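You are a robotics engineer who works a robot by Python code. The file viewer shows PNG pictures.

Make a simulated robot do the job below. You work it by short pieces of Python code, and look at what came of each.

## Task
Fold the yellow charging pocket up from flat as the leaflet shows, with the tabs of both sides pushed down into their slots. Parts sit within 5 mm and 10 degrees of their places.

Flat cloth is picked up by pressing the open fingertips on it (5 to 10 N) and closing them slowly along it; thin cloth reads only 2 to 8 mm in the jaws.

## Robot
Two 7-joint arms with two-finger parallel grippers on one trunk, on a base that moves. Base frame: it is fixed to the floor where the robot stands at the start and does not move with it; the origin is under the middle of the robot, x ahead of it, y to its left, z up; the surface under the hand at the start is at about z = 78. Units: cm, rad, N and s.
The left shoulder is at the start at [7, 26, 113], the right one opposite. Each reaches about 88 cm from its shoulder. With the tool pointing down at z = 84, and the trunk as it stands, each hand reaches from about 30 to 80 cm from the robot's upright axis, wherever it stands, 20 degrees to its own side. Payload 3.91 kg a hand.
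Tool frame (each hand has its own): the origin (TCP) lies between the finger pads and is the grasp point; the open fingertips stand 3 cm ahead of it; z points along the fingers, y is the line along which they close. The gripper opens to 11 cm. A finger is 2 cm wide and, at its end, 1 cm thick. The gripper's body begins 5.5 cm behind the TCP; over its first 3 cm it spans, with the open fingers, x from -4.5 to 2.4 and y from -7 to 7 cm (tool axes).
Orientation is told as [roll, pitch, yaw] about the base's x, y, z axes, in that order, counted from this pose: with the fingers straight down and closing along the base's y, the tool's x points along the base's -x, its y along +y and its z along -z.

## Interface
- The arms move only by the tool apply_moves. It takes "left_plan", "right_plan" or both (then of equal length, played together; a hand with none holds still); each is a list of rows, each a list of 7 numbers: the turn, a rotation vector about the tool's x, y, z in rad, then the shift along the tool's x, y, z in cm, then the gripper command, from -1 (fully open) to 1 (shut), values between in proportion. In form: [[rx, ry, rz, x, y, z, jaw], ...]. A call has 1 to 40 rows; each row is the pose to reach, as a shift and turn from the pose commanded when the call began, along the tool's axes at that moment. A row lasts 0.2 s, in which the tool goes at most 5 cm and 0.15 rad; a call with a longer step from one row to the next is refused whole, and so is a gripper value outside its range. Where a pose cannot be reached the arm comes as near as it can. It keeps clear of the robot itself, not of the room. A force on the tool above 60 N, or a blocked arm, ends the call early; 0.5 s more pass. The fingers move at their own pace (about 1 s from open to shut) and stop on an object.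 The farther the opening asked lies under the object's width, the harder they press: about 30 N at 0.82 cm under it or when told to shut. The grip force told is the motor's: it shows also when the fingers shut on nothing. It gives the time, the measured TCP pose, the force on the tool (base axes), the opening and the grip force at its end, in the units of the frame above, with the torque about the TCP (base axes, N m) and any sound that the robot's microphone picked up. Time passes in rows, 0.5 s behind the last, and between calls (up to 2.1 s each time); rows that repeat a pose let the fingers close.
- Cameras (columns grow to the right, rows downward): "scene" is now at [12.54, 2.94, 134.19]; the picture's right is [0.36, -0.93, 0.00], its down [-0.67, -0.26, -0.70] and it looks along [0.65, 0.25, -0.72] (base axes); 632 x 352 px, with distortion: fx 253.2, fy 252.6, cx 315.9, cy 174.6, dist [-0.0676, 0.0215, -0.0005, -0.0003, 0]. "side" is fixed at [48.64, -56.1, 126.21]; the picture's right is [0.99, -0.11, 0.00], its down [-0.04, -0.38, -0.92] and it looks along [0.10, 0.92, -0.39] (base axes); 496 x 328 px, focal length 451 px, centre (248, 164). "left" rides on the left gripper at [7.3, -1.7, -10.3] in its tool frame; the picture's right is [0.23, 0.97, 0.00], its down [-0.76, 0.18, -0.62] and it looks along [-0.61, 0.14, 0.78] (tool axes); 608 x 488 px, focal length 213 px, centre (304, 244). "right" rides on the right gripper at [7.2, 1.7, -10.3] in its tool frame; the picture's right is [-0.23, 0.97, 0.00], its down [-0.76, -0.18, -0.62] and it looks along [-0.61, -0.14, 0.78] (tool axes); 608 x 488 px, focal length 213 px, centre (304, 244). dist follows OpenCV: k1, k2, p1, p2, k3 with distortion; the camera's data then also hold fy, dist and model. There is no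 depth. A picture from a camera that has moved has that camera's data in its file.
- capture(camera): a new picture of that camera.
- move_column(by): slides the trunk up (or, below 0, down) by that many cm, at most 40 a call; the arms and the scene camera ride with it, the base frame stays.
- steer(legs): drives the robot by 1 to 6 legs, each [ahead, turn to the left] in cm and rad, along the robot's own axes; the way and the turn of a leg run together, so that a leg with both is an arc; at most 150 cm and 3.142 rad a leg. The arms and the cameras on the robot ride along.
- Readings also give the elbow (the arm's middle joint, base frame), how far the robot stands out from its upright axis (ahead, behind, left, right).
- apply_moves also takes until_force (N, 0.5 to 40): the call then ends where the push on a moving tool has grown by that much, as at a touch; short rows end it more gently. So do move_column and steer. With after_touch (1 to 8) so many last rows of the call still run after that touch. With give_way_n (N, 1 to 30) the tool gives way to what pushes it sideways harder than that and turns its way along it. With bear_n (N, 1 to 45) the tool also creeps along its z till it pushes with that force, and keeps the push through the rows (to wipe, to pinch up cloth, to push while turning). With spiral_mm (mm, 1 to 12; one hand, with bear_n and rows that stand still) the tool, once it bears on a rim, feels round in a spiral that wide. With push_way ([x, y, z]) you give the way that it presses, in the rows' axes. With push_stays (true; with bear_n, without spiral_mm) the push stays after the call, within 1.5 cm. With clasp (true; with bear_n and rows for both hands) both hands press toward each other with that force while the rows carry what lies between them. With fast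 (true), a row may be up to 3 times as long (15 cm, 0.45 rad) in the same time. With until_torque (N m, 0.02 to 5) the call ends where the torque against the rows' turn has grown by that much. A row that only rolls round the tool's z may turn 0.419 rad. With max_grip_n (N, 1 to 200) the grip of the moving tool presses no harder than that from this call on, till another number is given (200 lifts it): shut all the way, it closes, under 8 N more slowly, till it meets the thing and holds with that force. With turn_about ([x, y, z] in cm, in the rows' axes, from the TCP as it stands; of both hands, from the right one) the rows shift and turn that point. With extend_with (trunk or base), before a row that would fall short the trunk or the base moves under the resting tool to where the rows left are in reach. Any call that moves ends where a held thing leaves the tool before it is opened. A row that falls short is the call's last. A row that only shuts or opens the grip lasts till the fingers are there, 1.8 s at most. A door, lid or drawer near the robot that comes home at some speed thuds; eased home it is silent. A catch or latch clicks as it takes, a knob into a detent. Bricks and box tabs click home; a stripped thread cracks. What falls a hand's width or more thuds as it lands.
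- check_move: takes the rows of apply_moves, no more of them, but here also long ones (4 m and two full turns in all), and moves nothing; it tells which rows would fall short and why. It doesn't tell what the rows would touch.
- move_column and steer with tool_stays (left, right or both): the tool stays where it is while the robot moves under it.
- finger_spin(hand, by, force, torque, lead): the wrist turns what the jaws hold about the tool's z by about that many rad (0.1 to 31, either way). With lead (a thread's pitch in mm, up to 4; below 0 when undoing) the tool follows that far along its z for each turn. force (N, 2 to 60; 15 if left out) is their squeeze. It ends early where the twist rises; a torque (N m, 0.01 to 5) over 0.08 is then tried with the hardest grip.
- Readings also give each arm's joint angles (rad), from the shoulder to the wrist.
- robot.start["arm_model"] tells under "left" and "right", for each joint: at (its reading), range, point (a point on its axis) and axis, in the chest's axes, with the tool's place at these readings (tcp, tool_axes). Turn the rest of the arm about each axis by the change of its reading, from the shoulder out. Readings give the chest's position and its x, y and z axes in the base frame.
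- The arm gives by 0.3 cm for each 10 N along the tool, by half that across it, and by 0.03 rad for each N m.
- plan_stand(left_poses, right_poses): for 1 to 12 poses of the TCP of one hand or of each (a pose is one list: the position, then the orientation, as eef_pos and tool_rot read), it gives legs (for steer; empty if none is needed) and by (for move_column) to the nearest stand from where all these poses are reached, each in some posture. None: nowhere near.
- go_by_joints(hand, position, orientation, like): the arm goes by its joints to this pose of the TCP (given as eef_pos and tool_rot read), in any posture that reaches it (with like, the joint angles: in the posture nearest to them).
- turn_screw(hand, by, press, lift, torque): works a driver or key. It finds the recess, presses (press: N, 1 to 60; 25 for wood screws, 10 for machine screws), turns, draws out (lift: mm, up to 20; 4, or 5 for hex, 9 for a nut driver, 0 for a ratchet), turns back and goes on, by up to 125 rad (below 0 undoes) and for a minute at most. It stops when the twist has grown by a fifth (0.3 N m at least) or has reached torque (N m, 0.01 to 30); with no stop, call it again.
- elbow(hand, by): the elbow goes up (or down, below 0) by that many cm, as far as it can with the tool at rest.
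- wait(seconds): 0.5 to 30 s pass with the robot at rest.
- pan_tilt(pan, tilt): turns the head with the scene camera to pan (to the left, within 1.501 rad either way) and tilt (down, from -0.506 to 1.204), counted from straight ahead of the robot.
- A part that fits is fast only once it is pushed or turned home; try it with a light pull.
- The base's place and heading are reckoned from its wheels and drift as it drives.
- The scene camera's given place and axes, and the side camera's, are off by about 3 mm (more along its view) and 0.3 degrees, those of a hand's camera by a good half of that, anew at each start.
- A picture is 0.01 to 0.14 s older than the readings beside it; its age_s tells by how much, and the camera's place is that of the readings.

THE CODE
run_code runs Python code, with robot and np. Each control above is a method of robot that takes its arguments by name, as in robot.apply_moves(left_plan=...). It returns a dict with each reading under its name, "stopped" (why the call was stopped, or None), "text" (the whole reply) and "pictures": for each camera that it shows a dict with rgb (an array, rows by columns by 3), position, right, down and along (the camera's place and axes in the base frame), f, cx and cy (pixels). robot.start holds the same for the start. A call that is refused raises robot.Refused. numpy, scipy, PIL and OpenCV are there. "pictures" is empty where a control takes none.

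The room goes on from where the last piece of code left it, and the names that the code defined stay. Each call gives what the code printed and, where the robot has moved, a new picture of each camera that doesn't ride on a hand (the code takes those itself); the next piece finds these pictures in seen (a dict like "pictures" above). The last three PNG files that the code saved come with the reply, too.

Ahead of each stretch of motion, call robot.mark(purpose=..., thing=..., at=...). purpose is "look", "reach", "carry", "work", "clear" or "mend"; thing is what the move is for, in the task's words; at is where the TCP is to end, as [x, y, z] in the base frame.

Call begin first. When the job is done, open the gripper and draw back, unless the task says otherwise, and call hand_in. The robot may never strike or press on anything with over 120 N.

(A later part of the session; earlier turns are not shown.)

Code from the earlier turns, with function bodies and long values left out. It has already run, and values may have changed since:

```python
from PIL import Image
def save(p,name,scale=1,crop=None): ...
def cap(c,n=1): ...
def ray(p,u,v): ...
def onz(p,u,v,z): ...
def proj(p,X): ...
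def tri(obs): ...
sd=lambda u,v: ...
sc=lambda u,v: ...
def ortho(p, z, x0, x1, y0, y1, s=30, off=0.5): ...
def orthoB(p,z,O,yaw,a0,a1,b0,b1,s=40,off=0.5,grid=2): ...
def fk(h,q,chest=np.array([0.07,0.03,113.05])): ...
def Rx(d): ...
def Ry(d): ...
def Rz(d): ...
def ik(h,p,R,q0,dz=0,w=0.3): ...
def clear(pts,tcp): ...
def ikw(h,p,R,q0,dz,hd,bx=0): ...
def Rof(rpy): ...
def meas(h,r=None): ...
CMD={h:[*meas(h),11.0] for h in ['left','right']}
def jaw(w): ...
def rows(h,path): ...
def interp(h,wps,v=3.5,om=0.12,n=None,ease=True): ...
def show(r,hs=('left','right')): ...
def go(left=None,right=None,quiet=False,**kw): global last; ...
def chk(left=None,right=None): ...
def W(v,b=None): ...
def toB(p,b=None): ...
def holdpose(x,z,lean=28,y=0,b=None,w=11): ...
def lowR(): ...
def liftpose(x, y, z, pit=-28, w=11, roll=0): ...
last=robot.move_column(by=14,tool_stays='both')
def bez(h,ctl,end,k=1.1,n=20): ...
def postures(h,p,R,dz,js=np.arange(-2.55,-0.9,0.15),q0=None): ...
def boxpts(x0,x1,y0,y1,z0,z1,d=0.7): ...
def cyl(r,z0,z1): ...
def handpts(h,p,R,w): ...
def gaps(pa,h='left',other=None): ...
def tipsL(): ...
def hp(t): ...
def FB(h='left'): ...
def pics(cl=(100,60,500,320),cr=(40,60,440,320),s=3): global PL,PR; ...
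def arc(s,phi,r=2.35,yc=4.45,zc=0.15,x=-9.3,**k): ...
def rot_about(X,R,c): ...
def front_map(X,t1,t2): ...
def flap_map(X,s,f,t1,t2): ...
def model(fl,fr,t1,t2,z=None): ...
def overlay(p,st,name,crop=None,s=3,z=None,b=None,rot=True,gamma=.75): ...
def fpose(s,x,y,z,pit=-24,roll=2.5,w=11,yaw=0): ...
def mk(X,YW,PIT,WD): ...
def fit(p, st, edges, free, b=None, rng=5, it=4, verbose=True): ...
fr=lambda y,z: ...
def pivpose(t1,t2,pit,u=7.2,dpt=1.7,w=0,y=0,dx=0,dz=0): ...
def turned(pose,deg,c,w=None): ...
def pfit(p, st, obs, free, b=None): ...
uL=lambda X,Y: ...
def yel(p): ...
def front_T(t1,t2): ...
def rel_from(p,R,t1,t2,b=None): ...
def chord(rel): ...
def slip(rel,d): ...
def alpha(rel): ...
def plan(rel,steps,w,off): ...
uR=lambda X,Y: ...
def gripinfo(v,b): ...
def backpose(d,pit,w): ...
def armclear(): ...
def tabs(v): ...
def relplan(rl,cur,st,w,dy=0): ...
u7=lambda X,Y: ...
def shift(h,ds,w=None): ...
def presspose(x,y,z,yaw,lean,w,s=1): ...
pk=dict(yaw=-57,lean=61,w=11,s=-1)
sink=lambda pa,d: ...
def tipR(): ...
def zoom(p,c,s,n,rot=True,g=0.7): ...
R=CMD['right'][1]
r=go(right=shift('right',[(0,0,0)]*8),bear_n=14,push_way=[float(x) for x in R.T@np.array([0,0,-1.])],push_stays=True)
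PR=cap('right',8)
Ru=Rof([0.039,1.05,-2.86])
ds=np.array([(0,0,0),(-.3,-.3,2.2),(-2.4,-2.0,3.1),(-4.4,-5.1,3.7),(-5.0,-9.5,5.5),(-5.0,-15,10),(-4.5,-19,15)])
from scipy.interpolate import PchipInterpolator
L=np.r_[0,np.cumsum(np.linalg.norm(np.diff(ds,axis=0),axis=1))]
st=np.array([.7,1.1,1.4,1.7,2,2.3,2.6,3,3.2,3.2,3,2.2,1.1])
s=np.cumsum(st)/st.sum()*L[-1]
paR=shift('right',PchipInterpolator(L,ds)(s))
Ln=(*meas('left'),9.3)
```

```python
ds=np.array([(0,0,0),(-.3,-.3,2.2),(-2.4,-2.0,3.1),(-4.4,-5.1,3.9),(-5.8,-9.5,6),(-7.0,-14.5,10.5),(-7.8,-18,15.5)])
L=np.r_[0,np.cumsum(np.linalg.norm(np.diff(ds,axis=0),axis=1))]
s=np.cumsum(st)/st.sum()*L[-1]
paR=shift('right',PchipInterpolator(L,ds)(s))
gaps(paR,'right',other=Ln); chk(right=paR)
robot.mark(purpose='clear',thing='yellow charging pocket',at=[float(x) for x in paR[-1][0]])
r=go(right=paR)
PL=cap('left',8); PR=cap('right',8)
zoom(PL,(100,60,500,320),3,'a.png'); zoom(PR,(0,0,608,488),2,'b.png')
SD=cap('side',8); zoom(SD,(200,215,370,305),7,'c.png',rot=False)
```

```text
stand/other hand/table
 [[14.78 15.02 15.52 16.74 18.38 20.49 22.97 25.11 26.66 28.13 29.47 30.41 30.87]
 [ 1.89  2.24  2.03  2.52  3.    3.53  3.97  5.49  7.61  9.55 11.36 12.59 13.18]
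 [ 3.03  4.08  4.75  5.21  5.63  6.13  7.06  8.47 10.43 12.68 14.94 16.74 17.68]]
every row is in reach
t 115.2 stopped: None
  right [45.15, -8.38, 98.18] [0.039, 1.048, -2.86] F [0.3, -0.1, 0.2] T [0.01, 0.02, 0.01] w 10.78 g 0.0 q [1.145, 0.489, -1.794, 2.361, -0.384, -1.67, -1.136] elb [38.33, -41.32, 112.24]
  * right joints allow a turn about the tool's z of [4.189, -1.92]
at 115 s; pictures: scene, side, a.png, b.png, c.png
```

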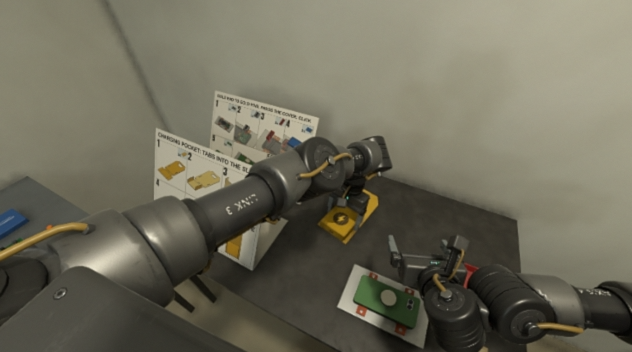

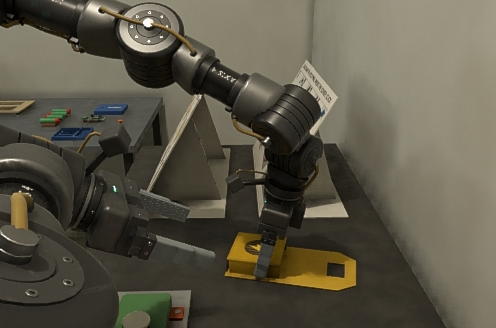

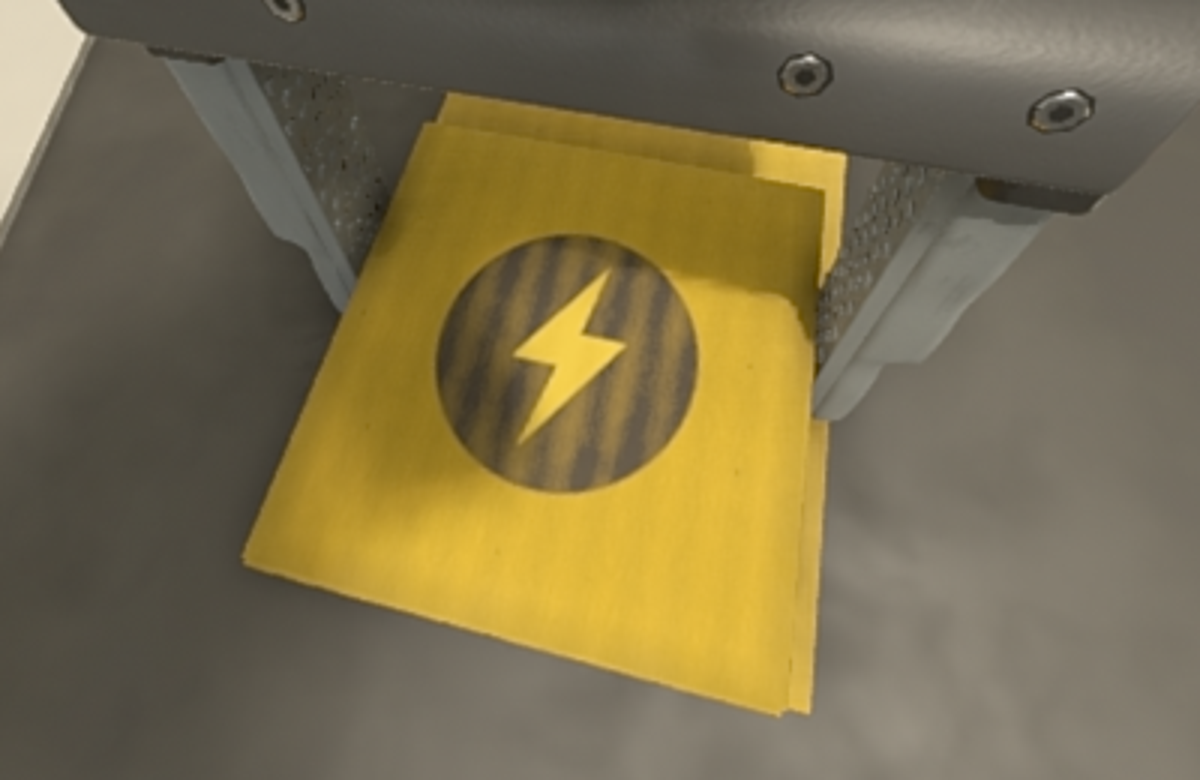

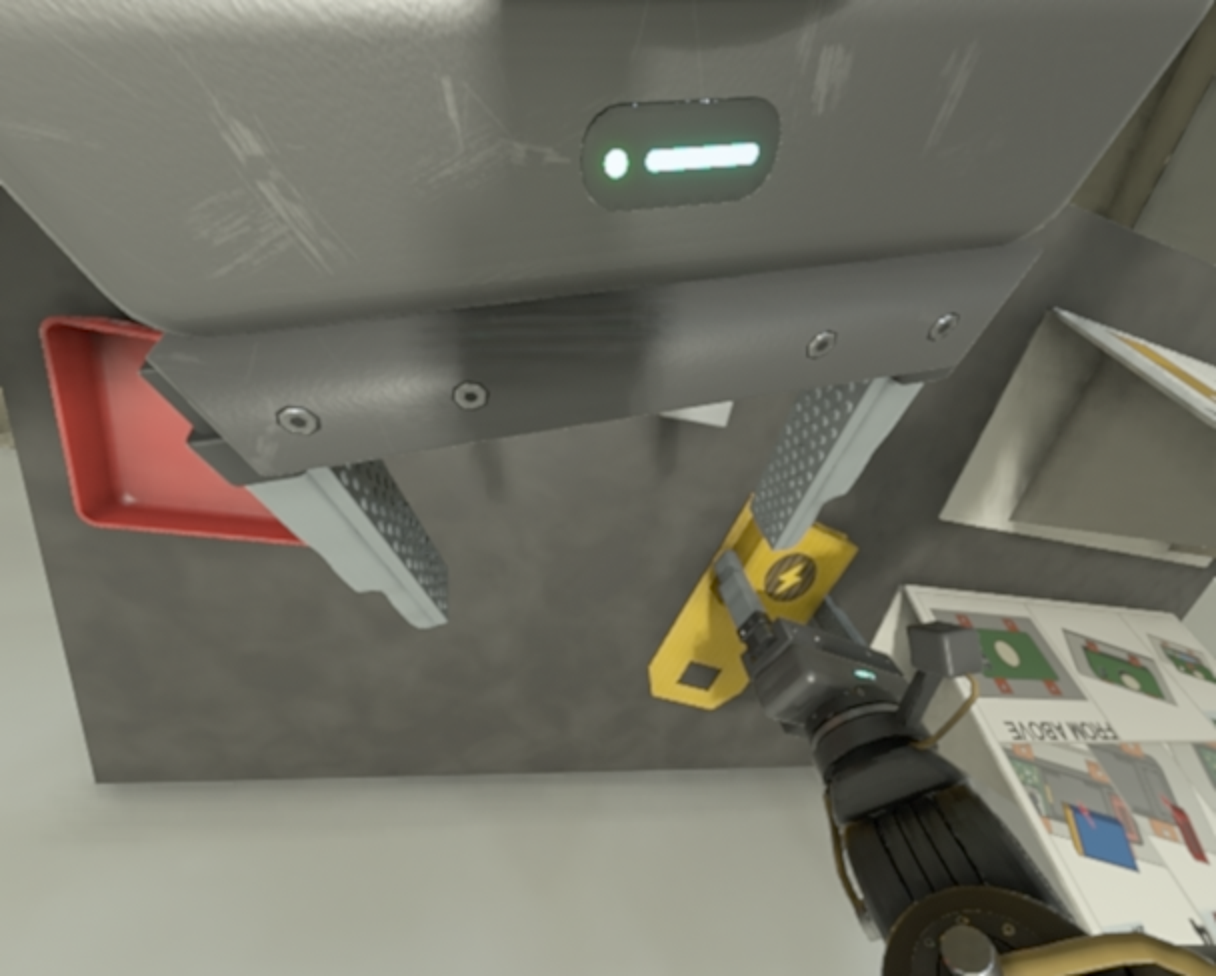

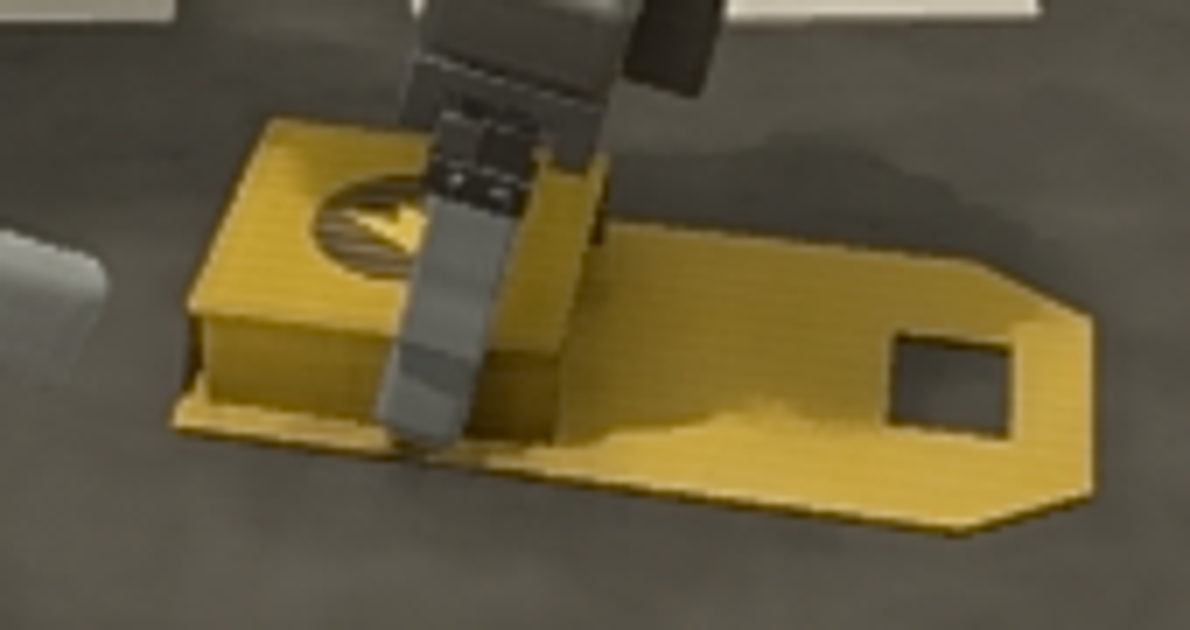

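```python
armclear()
CMD['left'][0],CMD['left'][1]=meas('left')
dl=[(0,0,0),(0,0,.1),(0.05,0,.6),(0.15,0,1.8),(0.3,0,3.6),(0.6,-.3,6),(1.0,-1.0,8.6),(1.5,-1.9,11),(1.9,-2.6,12.8),(2.1,-3,13.7)]
paL=shift('left',dl,w=11); gaps(paL,'left',other=(*meas('right'),11)); chk(left=paL)
q=np.array(last['left_joint angles'])
for a in paL[2:]:
    q,e,pt=ik('left',a[0],a[1],q,dz=14.1); print(q,round(e,2),pt[3],pt[5],round(clear(pt,a[0]),1))
for j3 in (-2.9,-2,-1.5,-1):
    q0=q.copy(); q0[2]=j3; q0[4]=q[4]-(j3-q[2]); q2,e,pt=ik('left',a[0],a[1],q0,dz=14.1); print(q2,round(e,2),pt[3],round(clear(pt,a[0]),1))
```

```text
forearm axis to stand 16.0
stand/other hand/table
 [[ 9.    9.    9.04  9.14  9.34  9.9  10.89 12.08 13.02 13.54]
 [13.15 13.15 13.14 13.12 13.09 12.82 12.2  11.89 11.59 11.37]
 [ 0.61  0.71  1.21  2.41  4.21  6.61  9.21 11.61 13.41 14.31]]
every row is in reach
[ 1.35 -0.2  -2.34  0.45 -1.21  0.62  2.02] 0.0 [ 42.34  16.37 117.04] [ 63.38  10.48 100.95] 16.2
[ 1.38 -0.18 -2.29  0.5  -1.24  0.58  2.02] 0.0 [ 42.81  17.02 118.14] [ 63.47  10.45 102.15] 16.3
[ 1.42 -0.15 -2.23  0.56 -1.27  0.54  2.03] 0.0 [ 43.39  17.93 119.72] [ 63.61  10.41 103.95] 16.5
[ 1.47 -0.13 -2.19  0.62 -1.31  0.52  2.04] 0.0 [ 43.83  18.46 121.57] [ 63.8   10.03 106.35] 17.0
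[ 1.52 -0.14 -2.16  0.65 -1.35  0.52  2.05] 0.0 [ 44.04  18.36 123.38] [ 63.95   9.23 108.95] 18.0
[ 1.56 -0.16 -2.16  0.65 -1.38  0.56  2.05] 0.0 [ 43.99  17.56 124.88] [ 64.14   8.22 111.35] 19.2
[ 1.59 -0.18 -2.17  0.63 -1.4   0.59  2.04] 0.0 [ 43.83  16.71 125.93] [ 64.29   7.43 113.15] 20.2
[ 1.6  -0.2  -2.19  0.62 -1.41  0.62  2.04] 0.0 [ 43.71  16.19 126.43] [ 64.35   6.99 114.05] 20.7
[ 1.73 -0.18 -2.49  0.92 -0.99  0.83  2.42] 0.01 [ 43.83  17.31 130.71] 20.7
[ 1.58 -0.2  -2.15  0.57 -1.46  0.59  1.99] 0.0 [ 43.59  15.8  125.9 ] 20.7
[ 1.58 -0.2  -2.15  0.57 -1.46  0.58  1.99] 0.01 [ 43.6   15.84 125.92] 20.7
[ 1.58 -0.2  -2.15  0.57 -1.46  0.58  1.99] 0.02 [ 43.61  15.88 125.93] 20.7
at 115 s; pictures: scene, side
```

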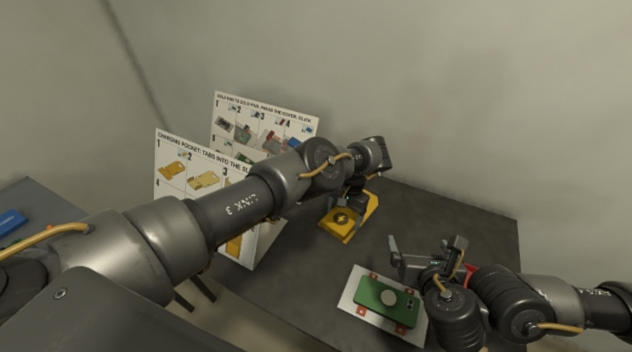

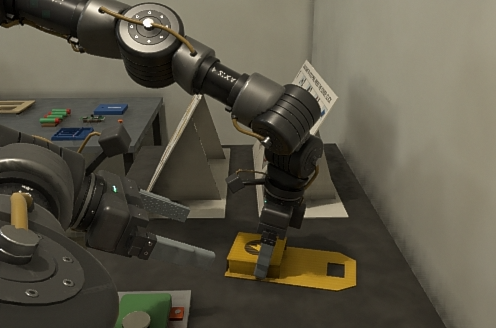

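```python
robot.mark(purpose='clear',thing='yellow charging pocket',at=[float(x) for x in paL[-1][0]])
r=go(left=paL)
PL=cap('left',8); PR=cap('right',8)
zoom(PL,(170,100,430,290),4.5,'a.png'); zoom(PR,(160,120,300,255),7,'b.png',rot=False)
SD=cap('side',8); zoom(SD,(200,215,370,305),7,'c.png',rot=False)
```

```text
t 117.9 stopped: None
  left [60.54, 8.13, 95.36] [-0.002, 0.208, -0.324] F [-0.7, 0.0, -0.2] T [-0.03, -0.02, 0.0] w 10.97 g 0.1 q [1.644, -0.176, -2.272, 0.744, -1.295, 0.686, 2.162] elb [44.19, 16.96, 127.94]
  * left joints allow a turn about the tool's z of [5.411, -0.873]
at 118 s; pictures: scene, side, a.png, b.png, c.png
```

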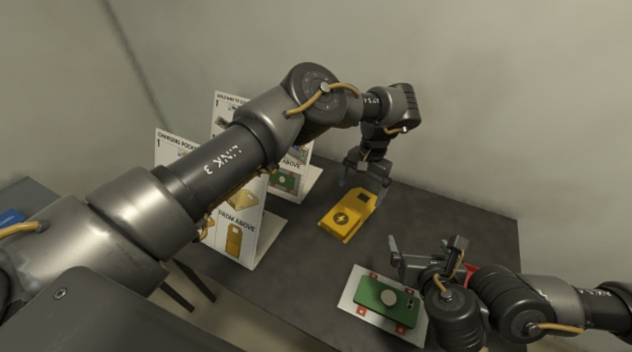

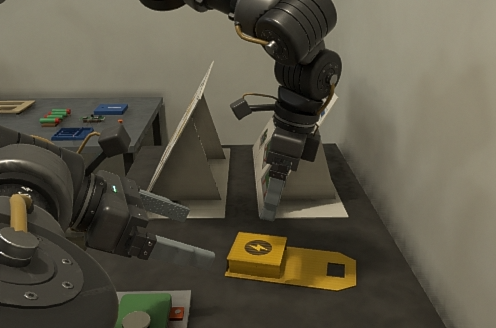

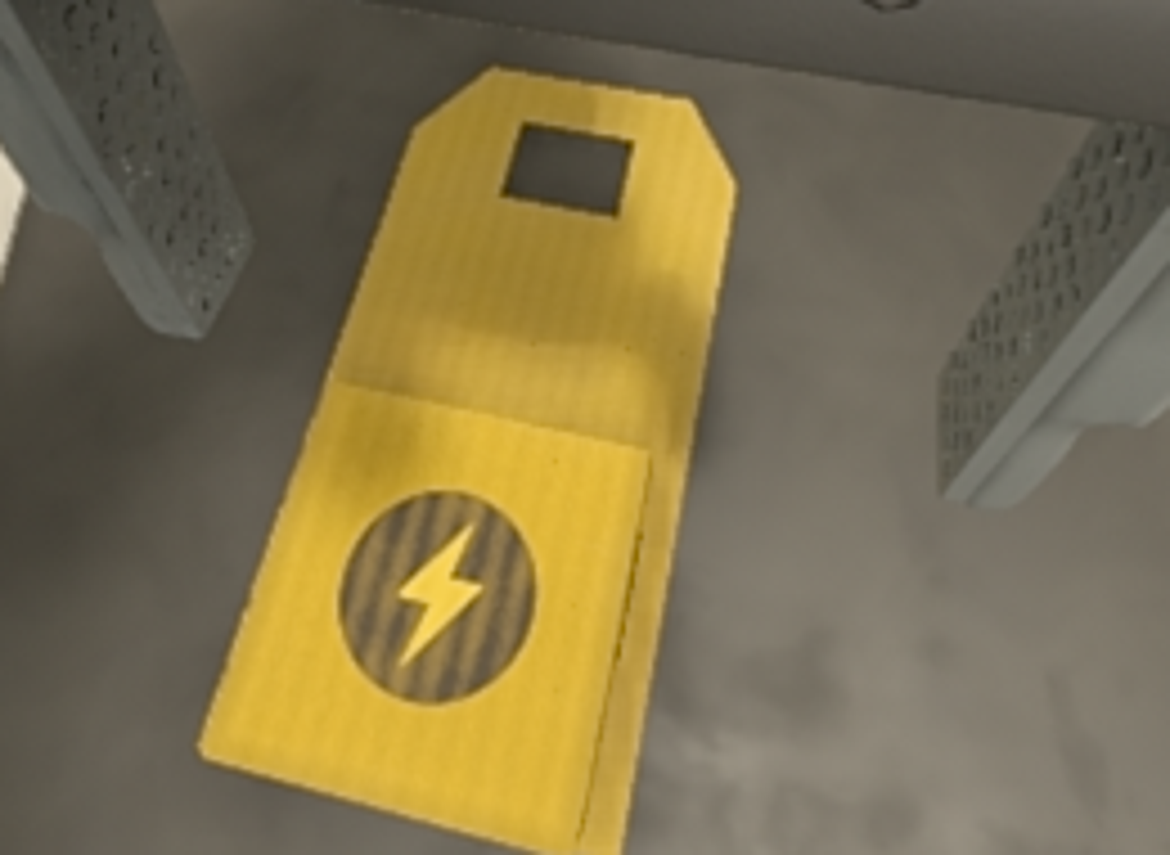

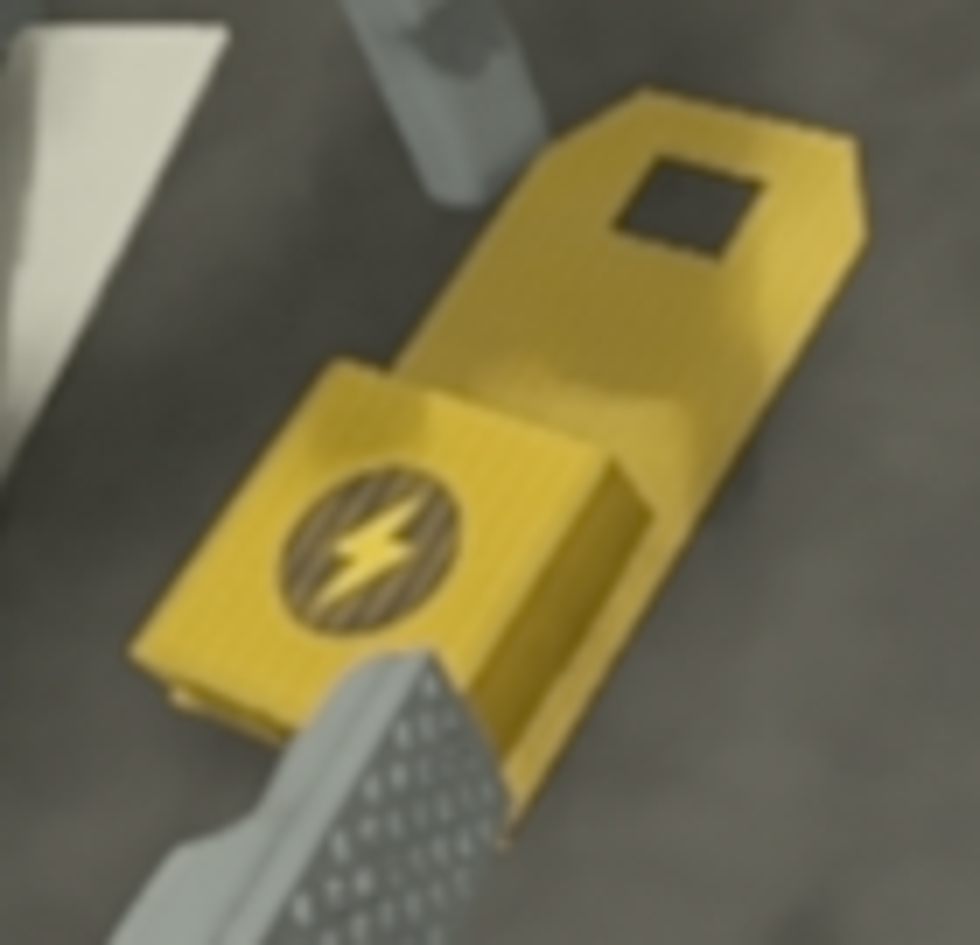

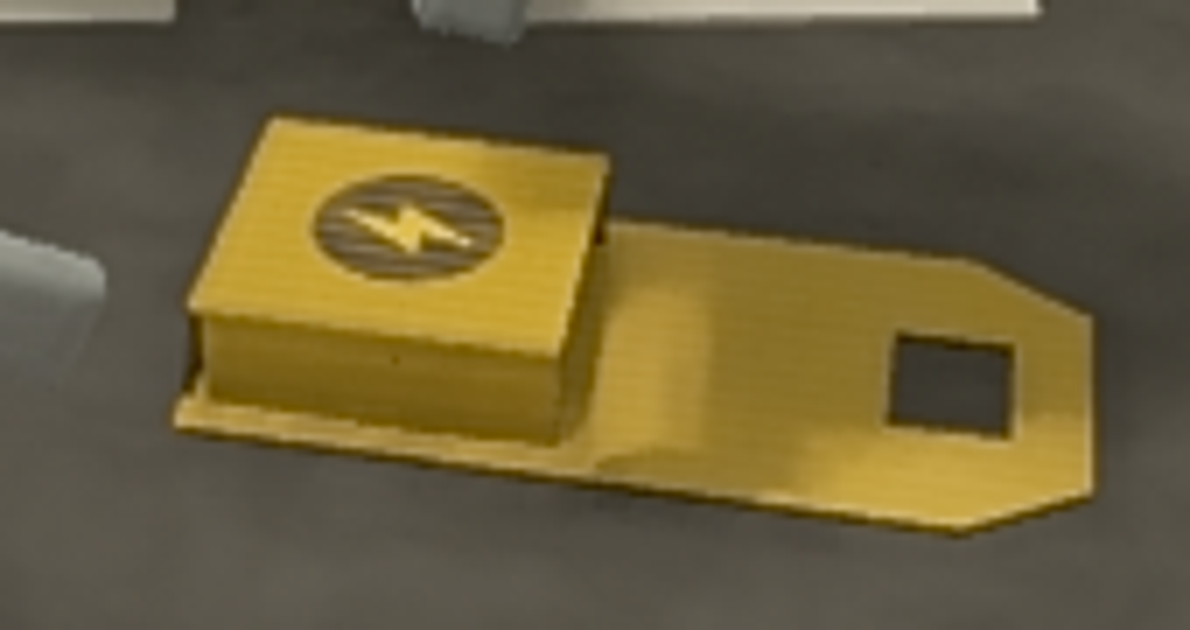

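```python
u=lambda x,y:np.array([200+x/7,215+y/7])
obs=[('K',(0,-5.8,.27),u(173,424)),('K',(19.9,-5.8,.27),u(958,529)),('K',(19.9,5.8,.27),u(975,260)),('K',(22.3,3.6,.27),u(1093,318)),('K',(22.3,-3.6,.27),u(1093,491)),
('F',(-2.72,4.58,0),u(272,116)),('F',(-2.72,-4.58,0),u(188,305)),('F',(-12.15,4.58,0),u(609,155)),('F',(-12.15,-4.58,0),u(560,355)),
('R',(-12.15,-7.26,0),u(556,444)),('R',(-3.08,-7.26,0),u(209,401))]
v,bs=pfit(SD,(90,90,90,90),obs,['x','y','z','yaw','fr','t1','t2']); tabs(v)
u2=lambda x,y:np.array([160+x/7,120+y/7])
obs=[('K',(0,-5.8,.27),u2(503,850)),('K',(0,5.8,.27),u2(168,700)),('K',(19.9,-5.8,.27),u2(868,238)),('K',(19.9,5.8,.27),u2(540,155)),('K',(22.3,3.6,.27),u2(645,87)),('K',(22.3,-3.6,.27),u2(857,139)),
('F',(-2.72,4.58,0),u2(130,652)),('F',(-12.15,4.58,0),u2(337,357)),('F',(-12.15,-4.58,0),u2(613,455)),('R',(-12.15,-7.26,0),u2(655,513))]
v2,bs2=pfit(PR,(90,90,90,90),obs,['x','y','z','yaw','fr','t1','t2']); tabs(v2)
overlay(SD,v[4:],'a.png',(200,215,370,305),7,z=0,b=bs,rot=False)
s0=robot.start['pictures']; print(s0.keys())
A=np.vstack([np.asarray(s0['side']['rgb']),cap('side',4)['rgb']]).astype(np.uint8); Image.fromarray(A).resize((992,1312),Image.LANCZOS).save('b.png')
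zoom(s0['scene'],(100,20,400,300),4,'c.png',rot=False,g=1)
```

```text
{'x': -0.05, 'y': 1.18, 'z': -0.87, 'yaw': 0.22, 'fr': 93.2, 't1': 91.25, 't2': 89.16} rms 0.97
tab 1 [ 4.97  4.58 -0.02  7.67  4.58 -0.04]
tab -1 [ 4.97 -4.41 -0.02  7.67 -4.41 -0.04]
{'x': -0.32, 'y': 0.08, 'z': 0.38, 'yaw': 0.15, 'fr': 96.65, 't1': 92.42, 't2': 88.29} rms 0.83
tab 1 [ 5.01  4.58 -0.05  7.71  4.58 -0.08]
tab -1 [ 5.01 -4.23 -0.03  7.71 -4.23 -0.06]
dict_keys(['scene', 'right', 'left', 'side'])
at 118 s; pictures: a.png, b.png, c.png
```

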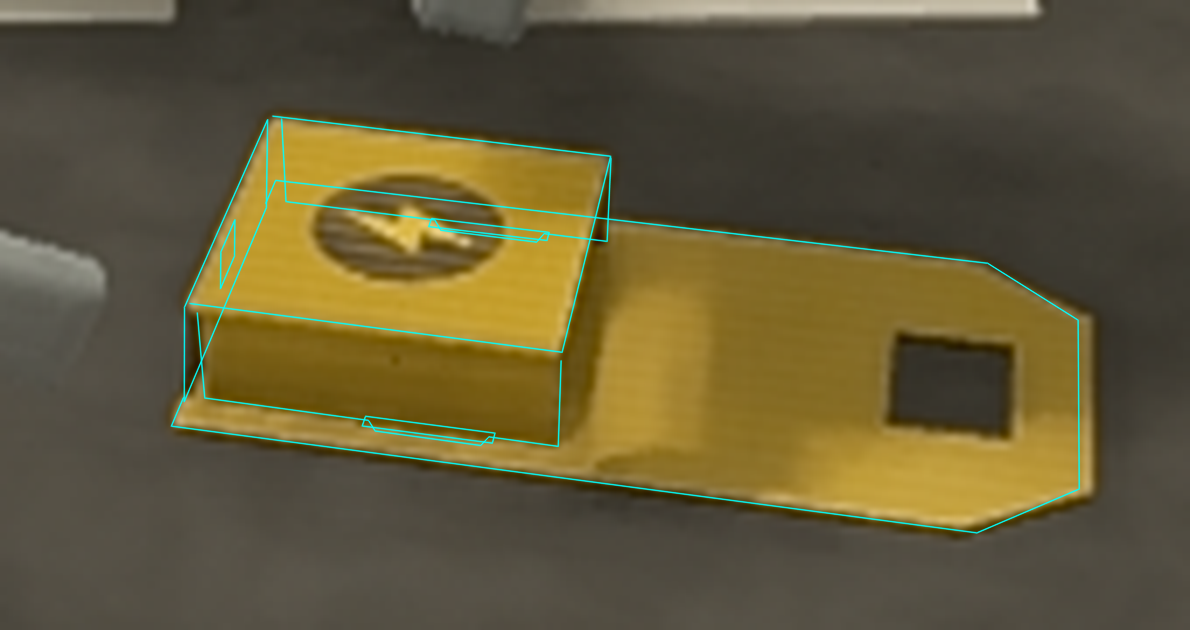

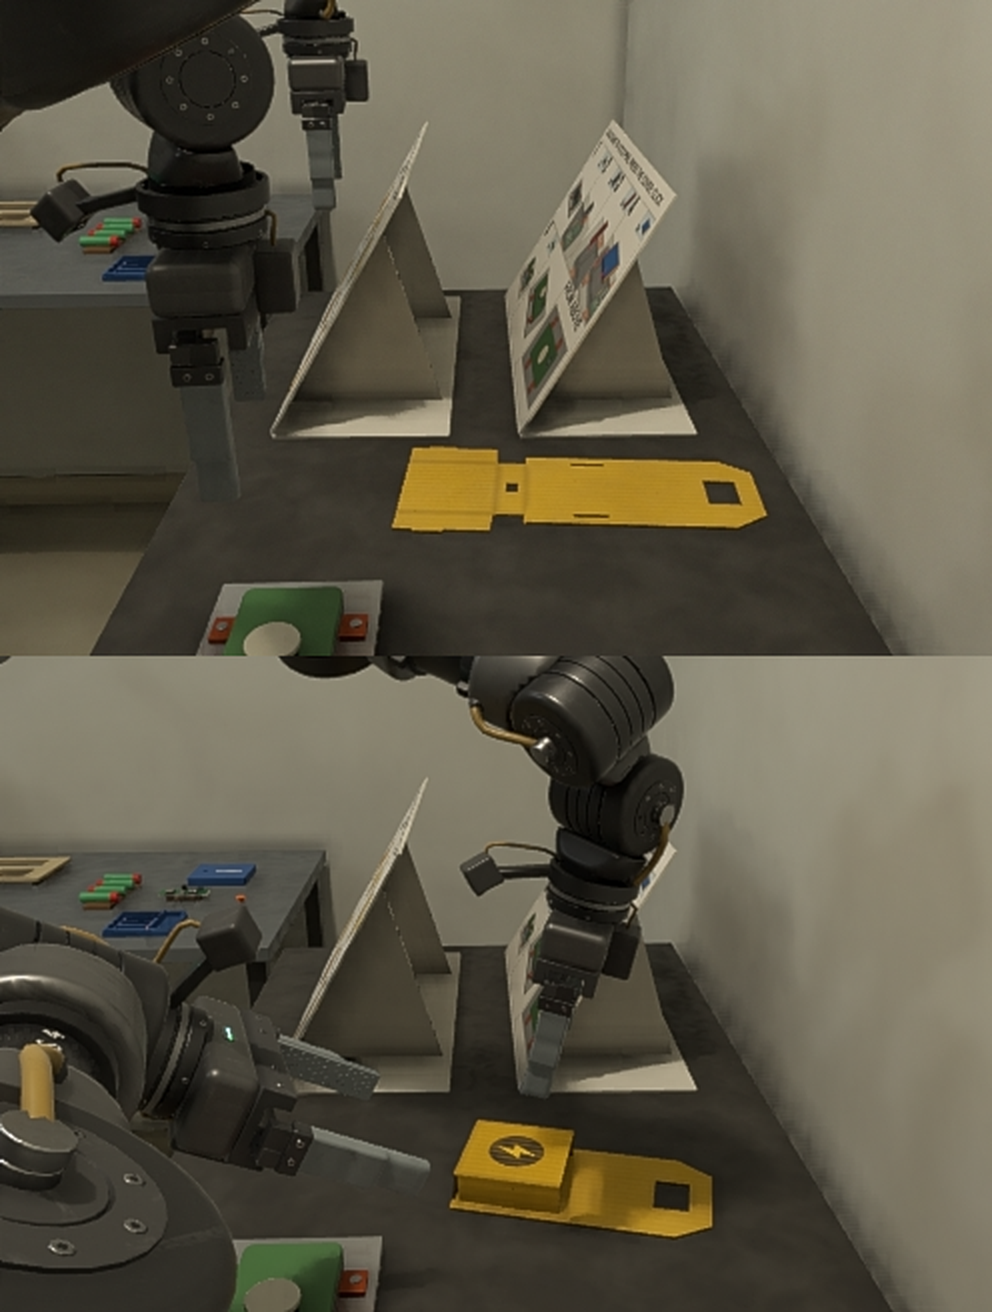

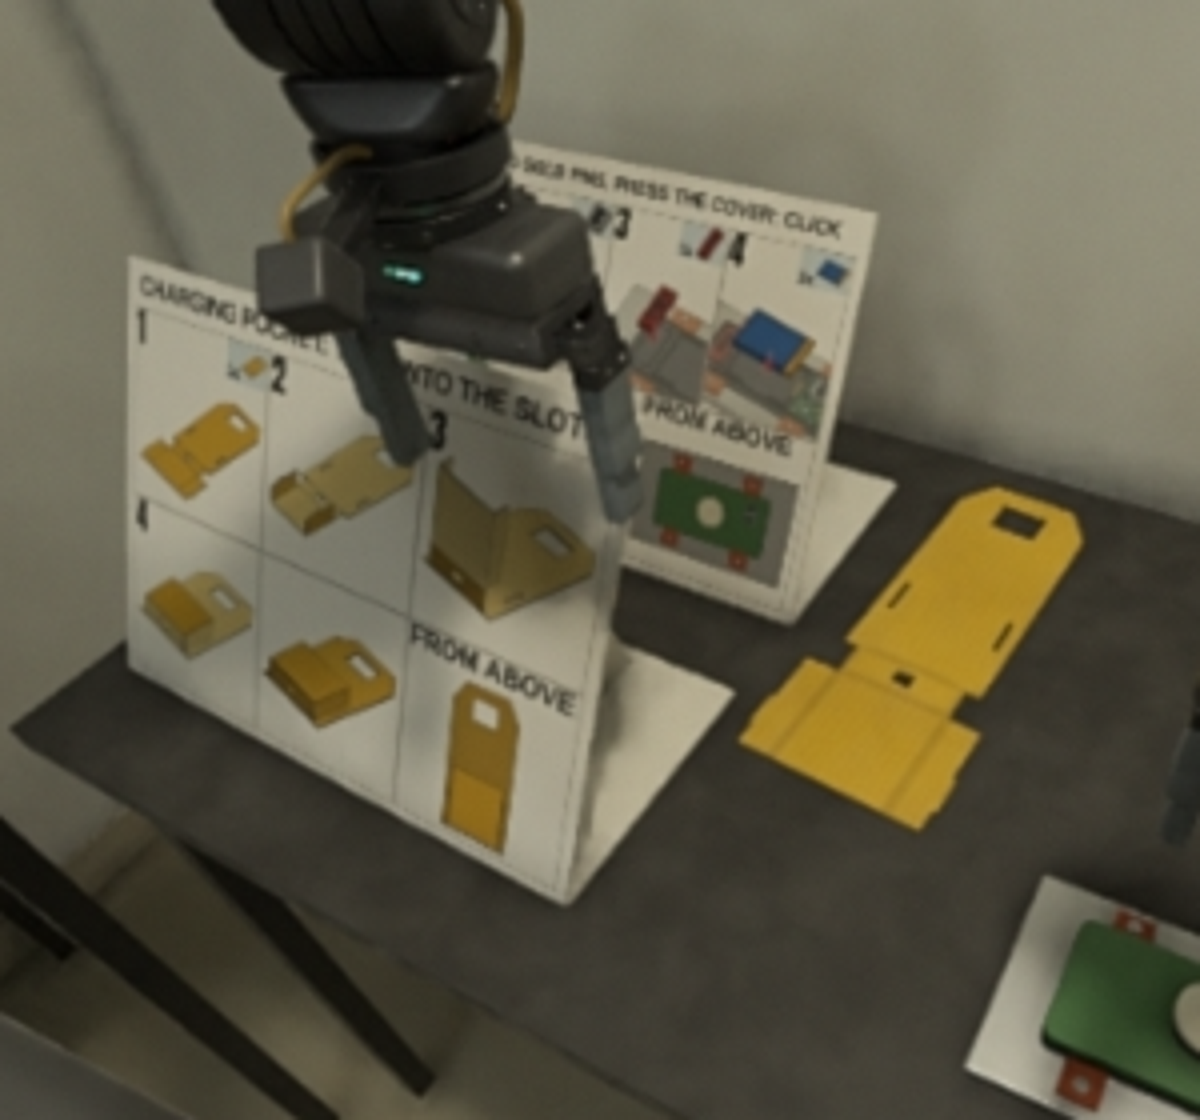

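Request:
hand_in()

```text
Handed in.
```

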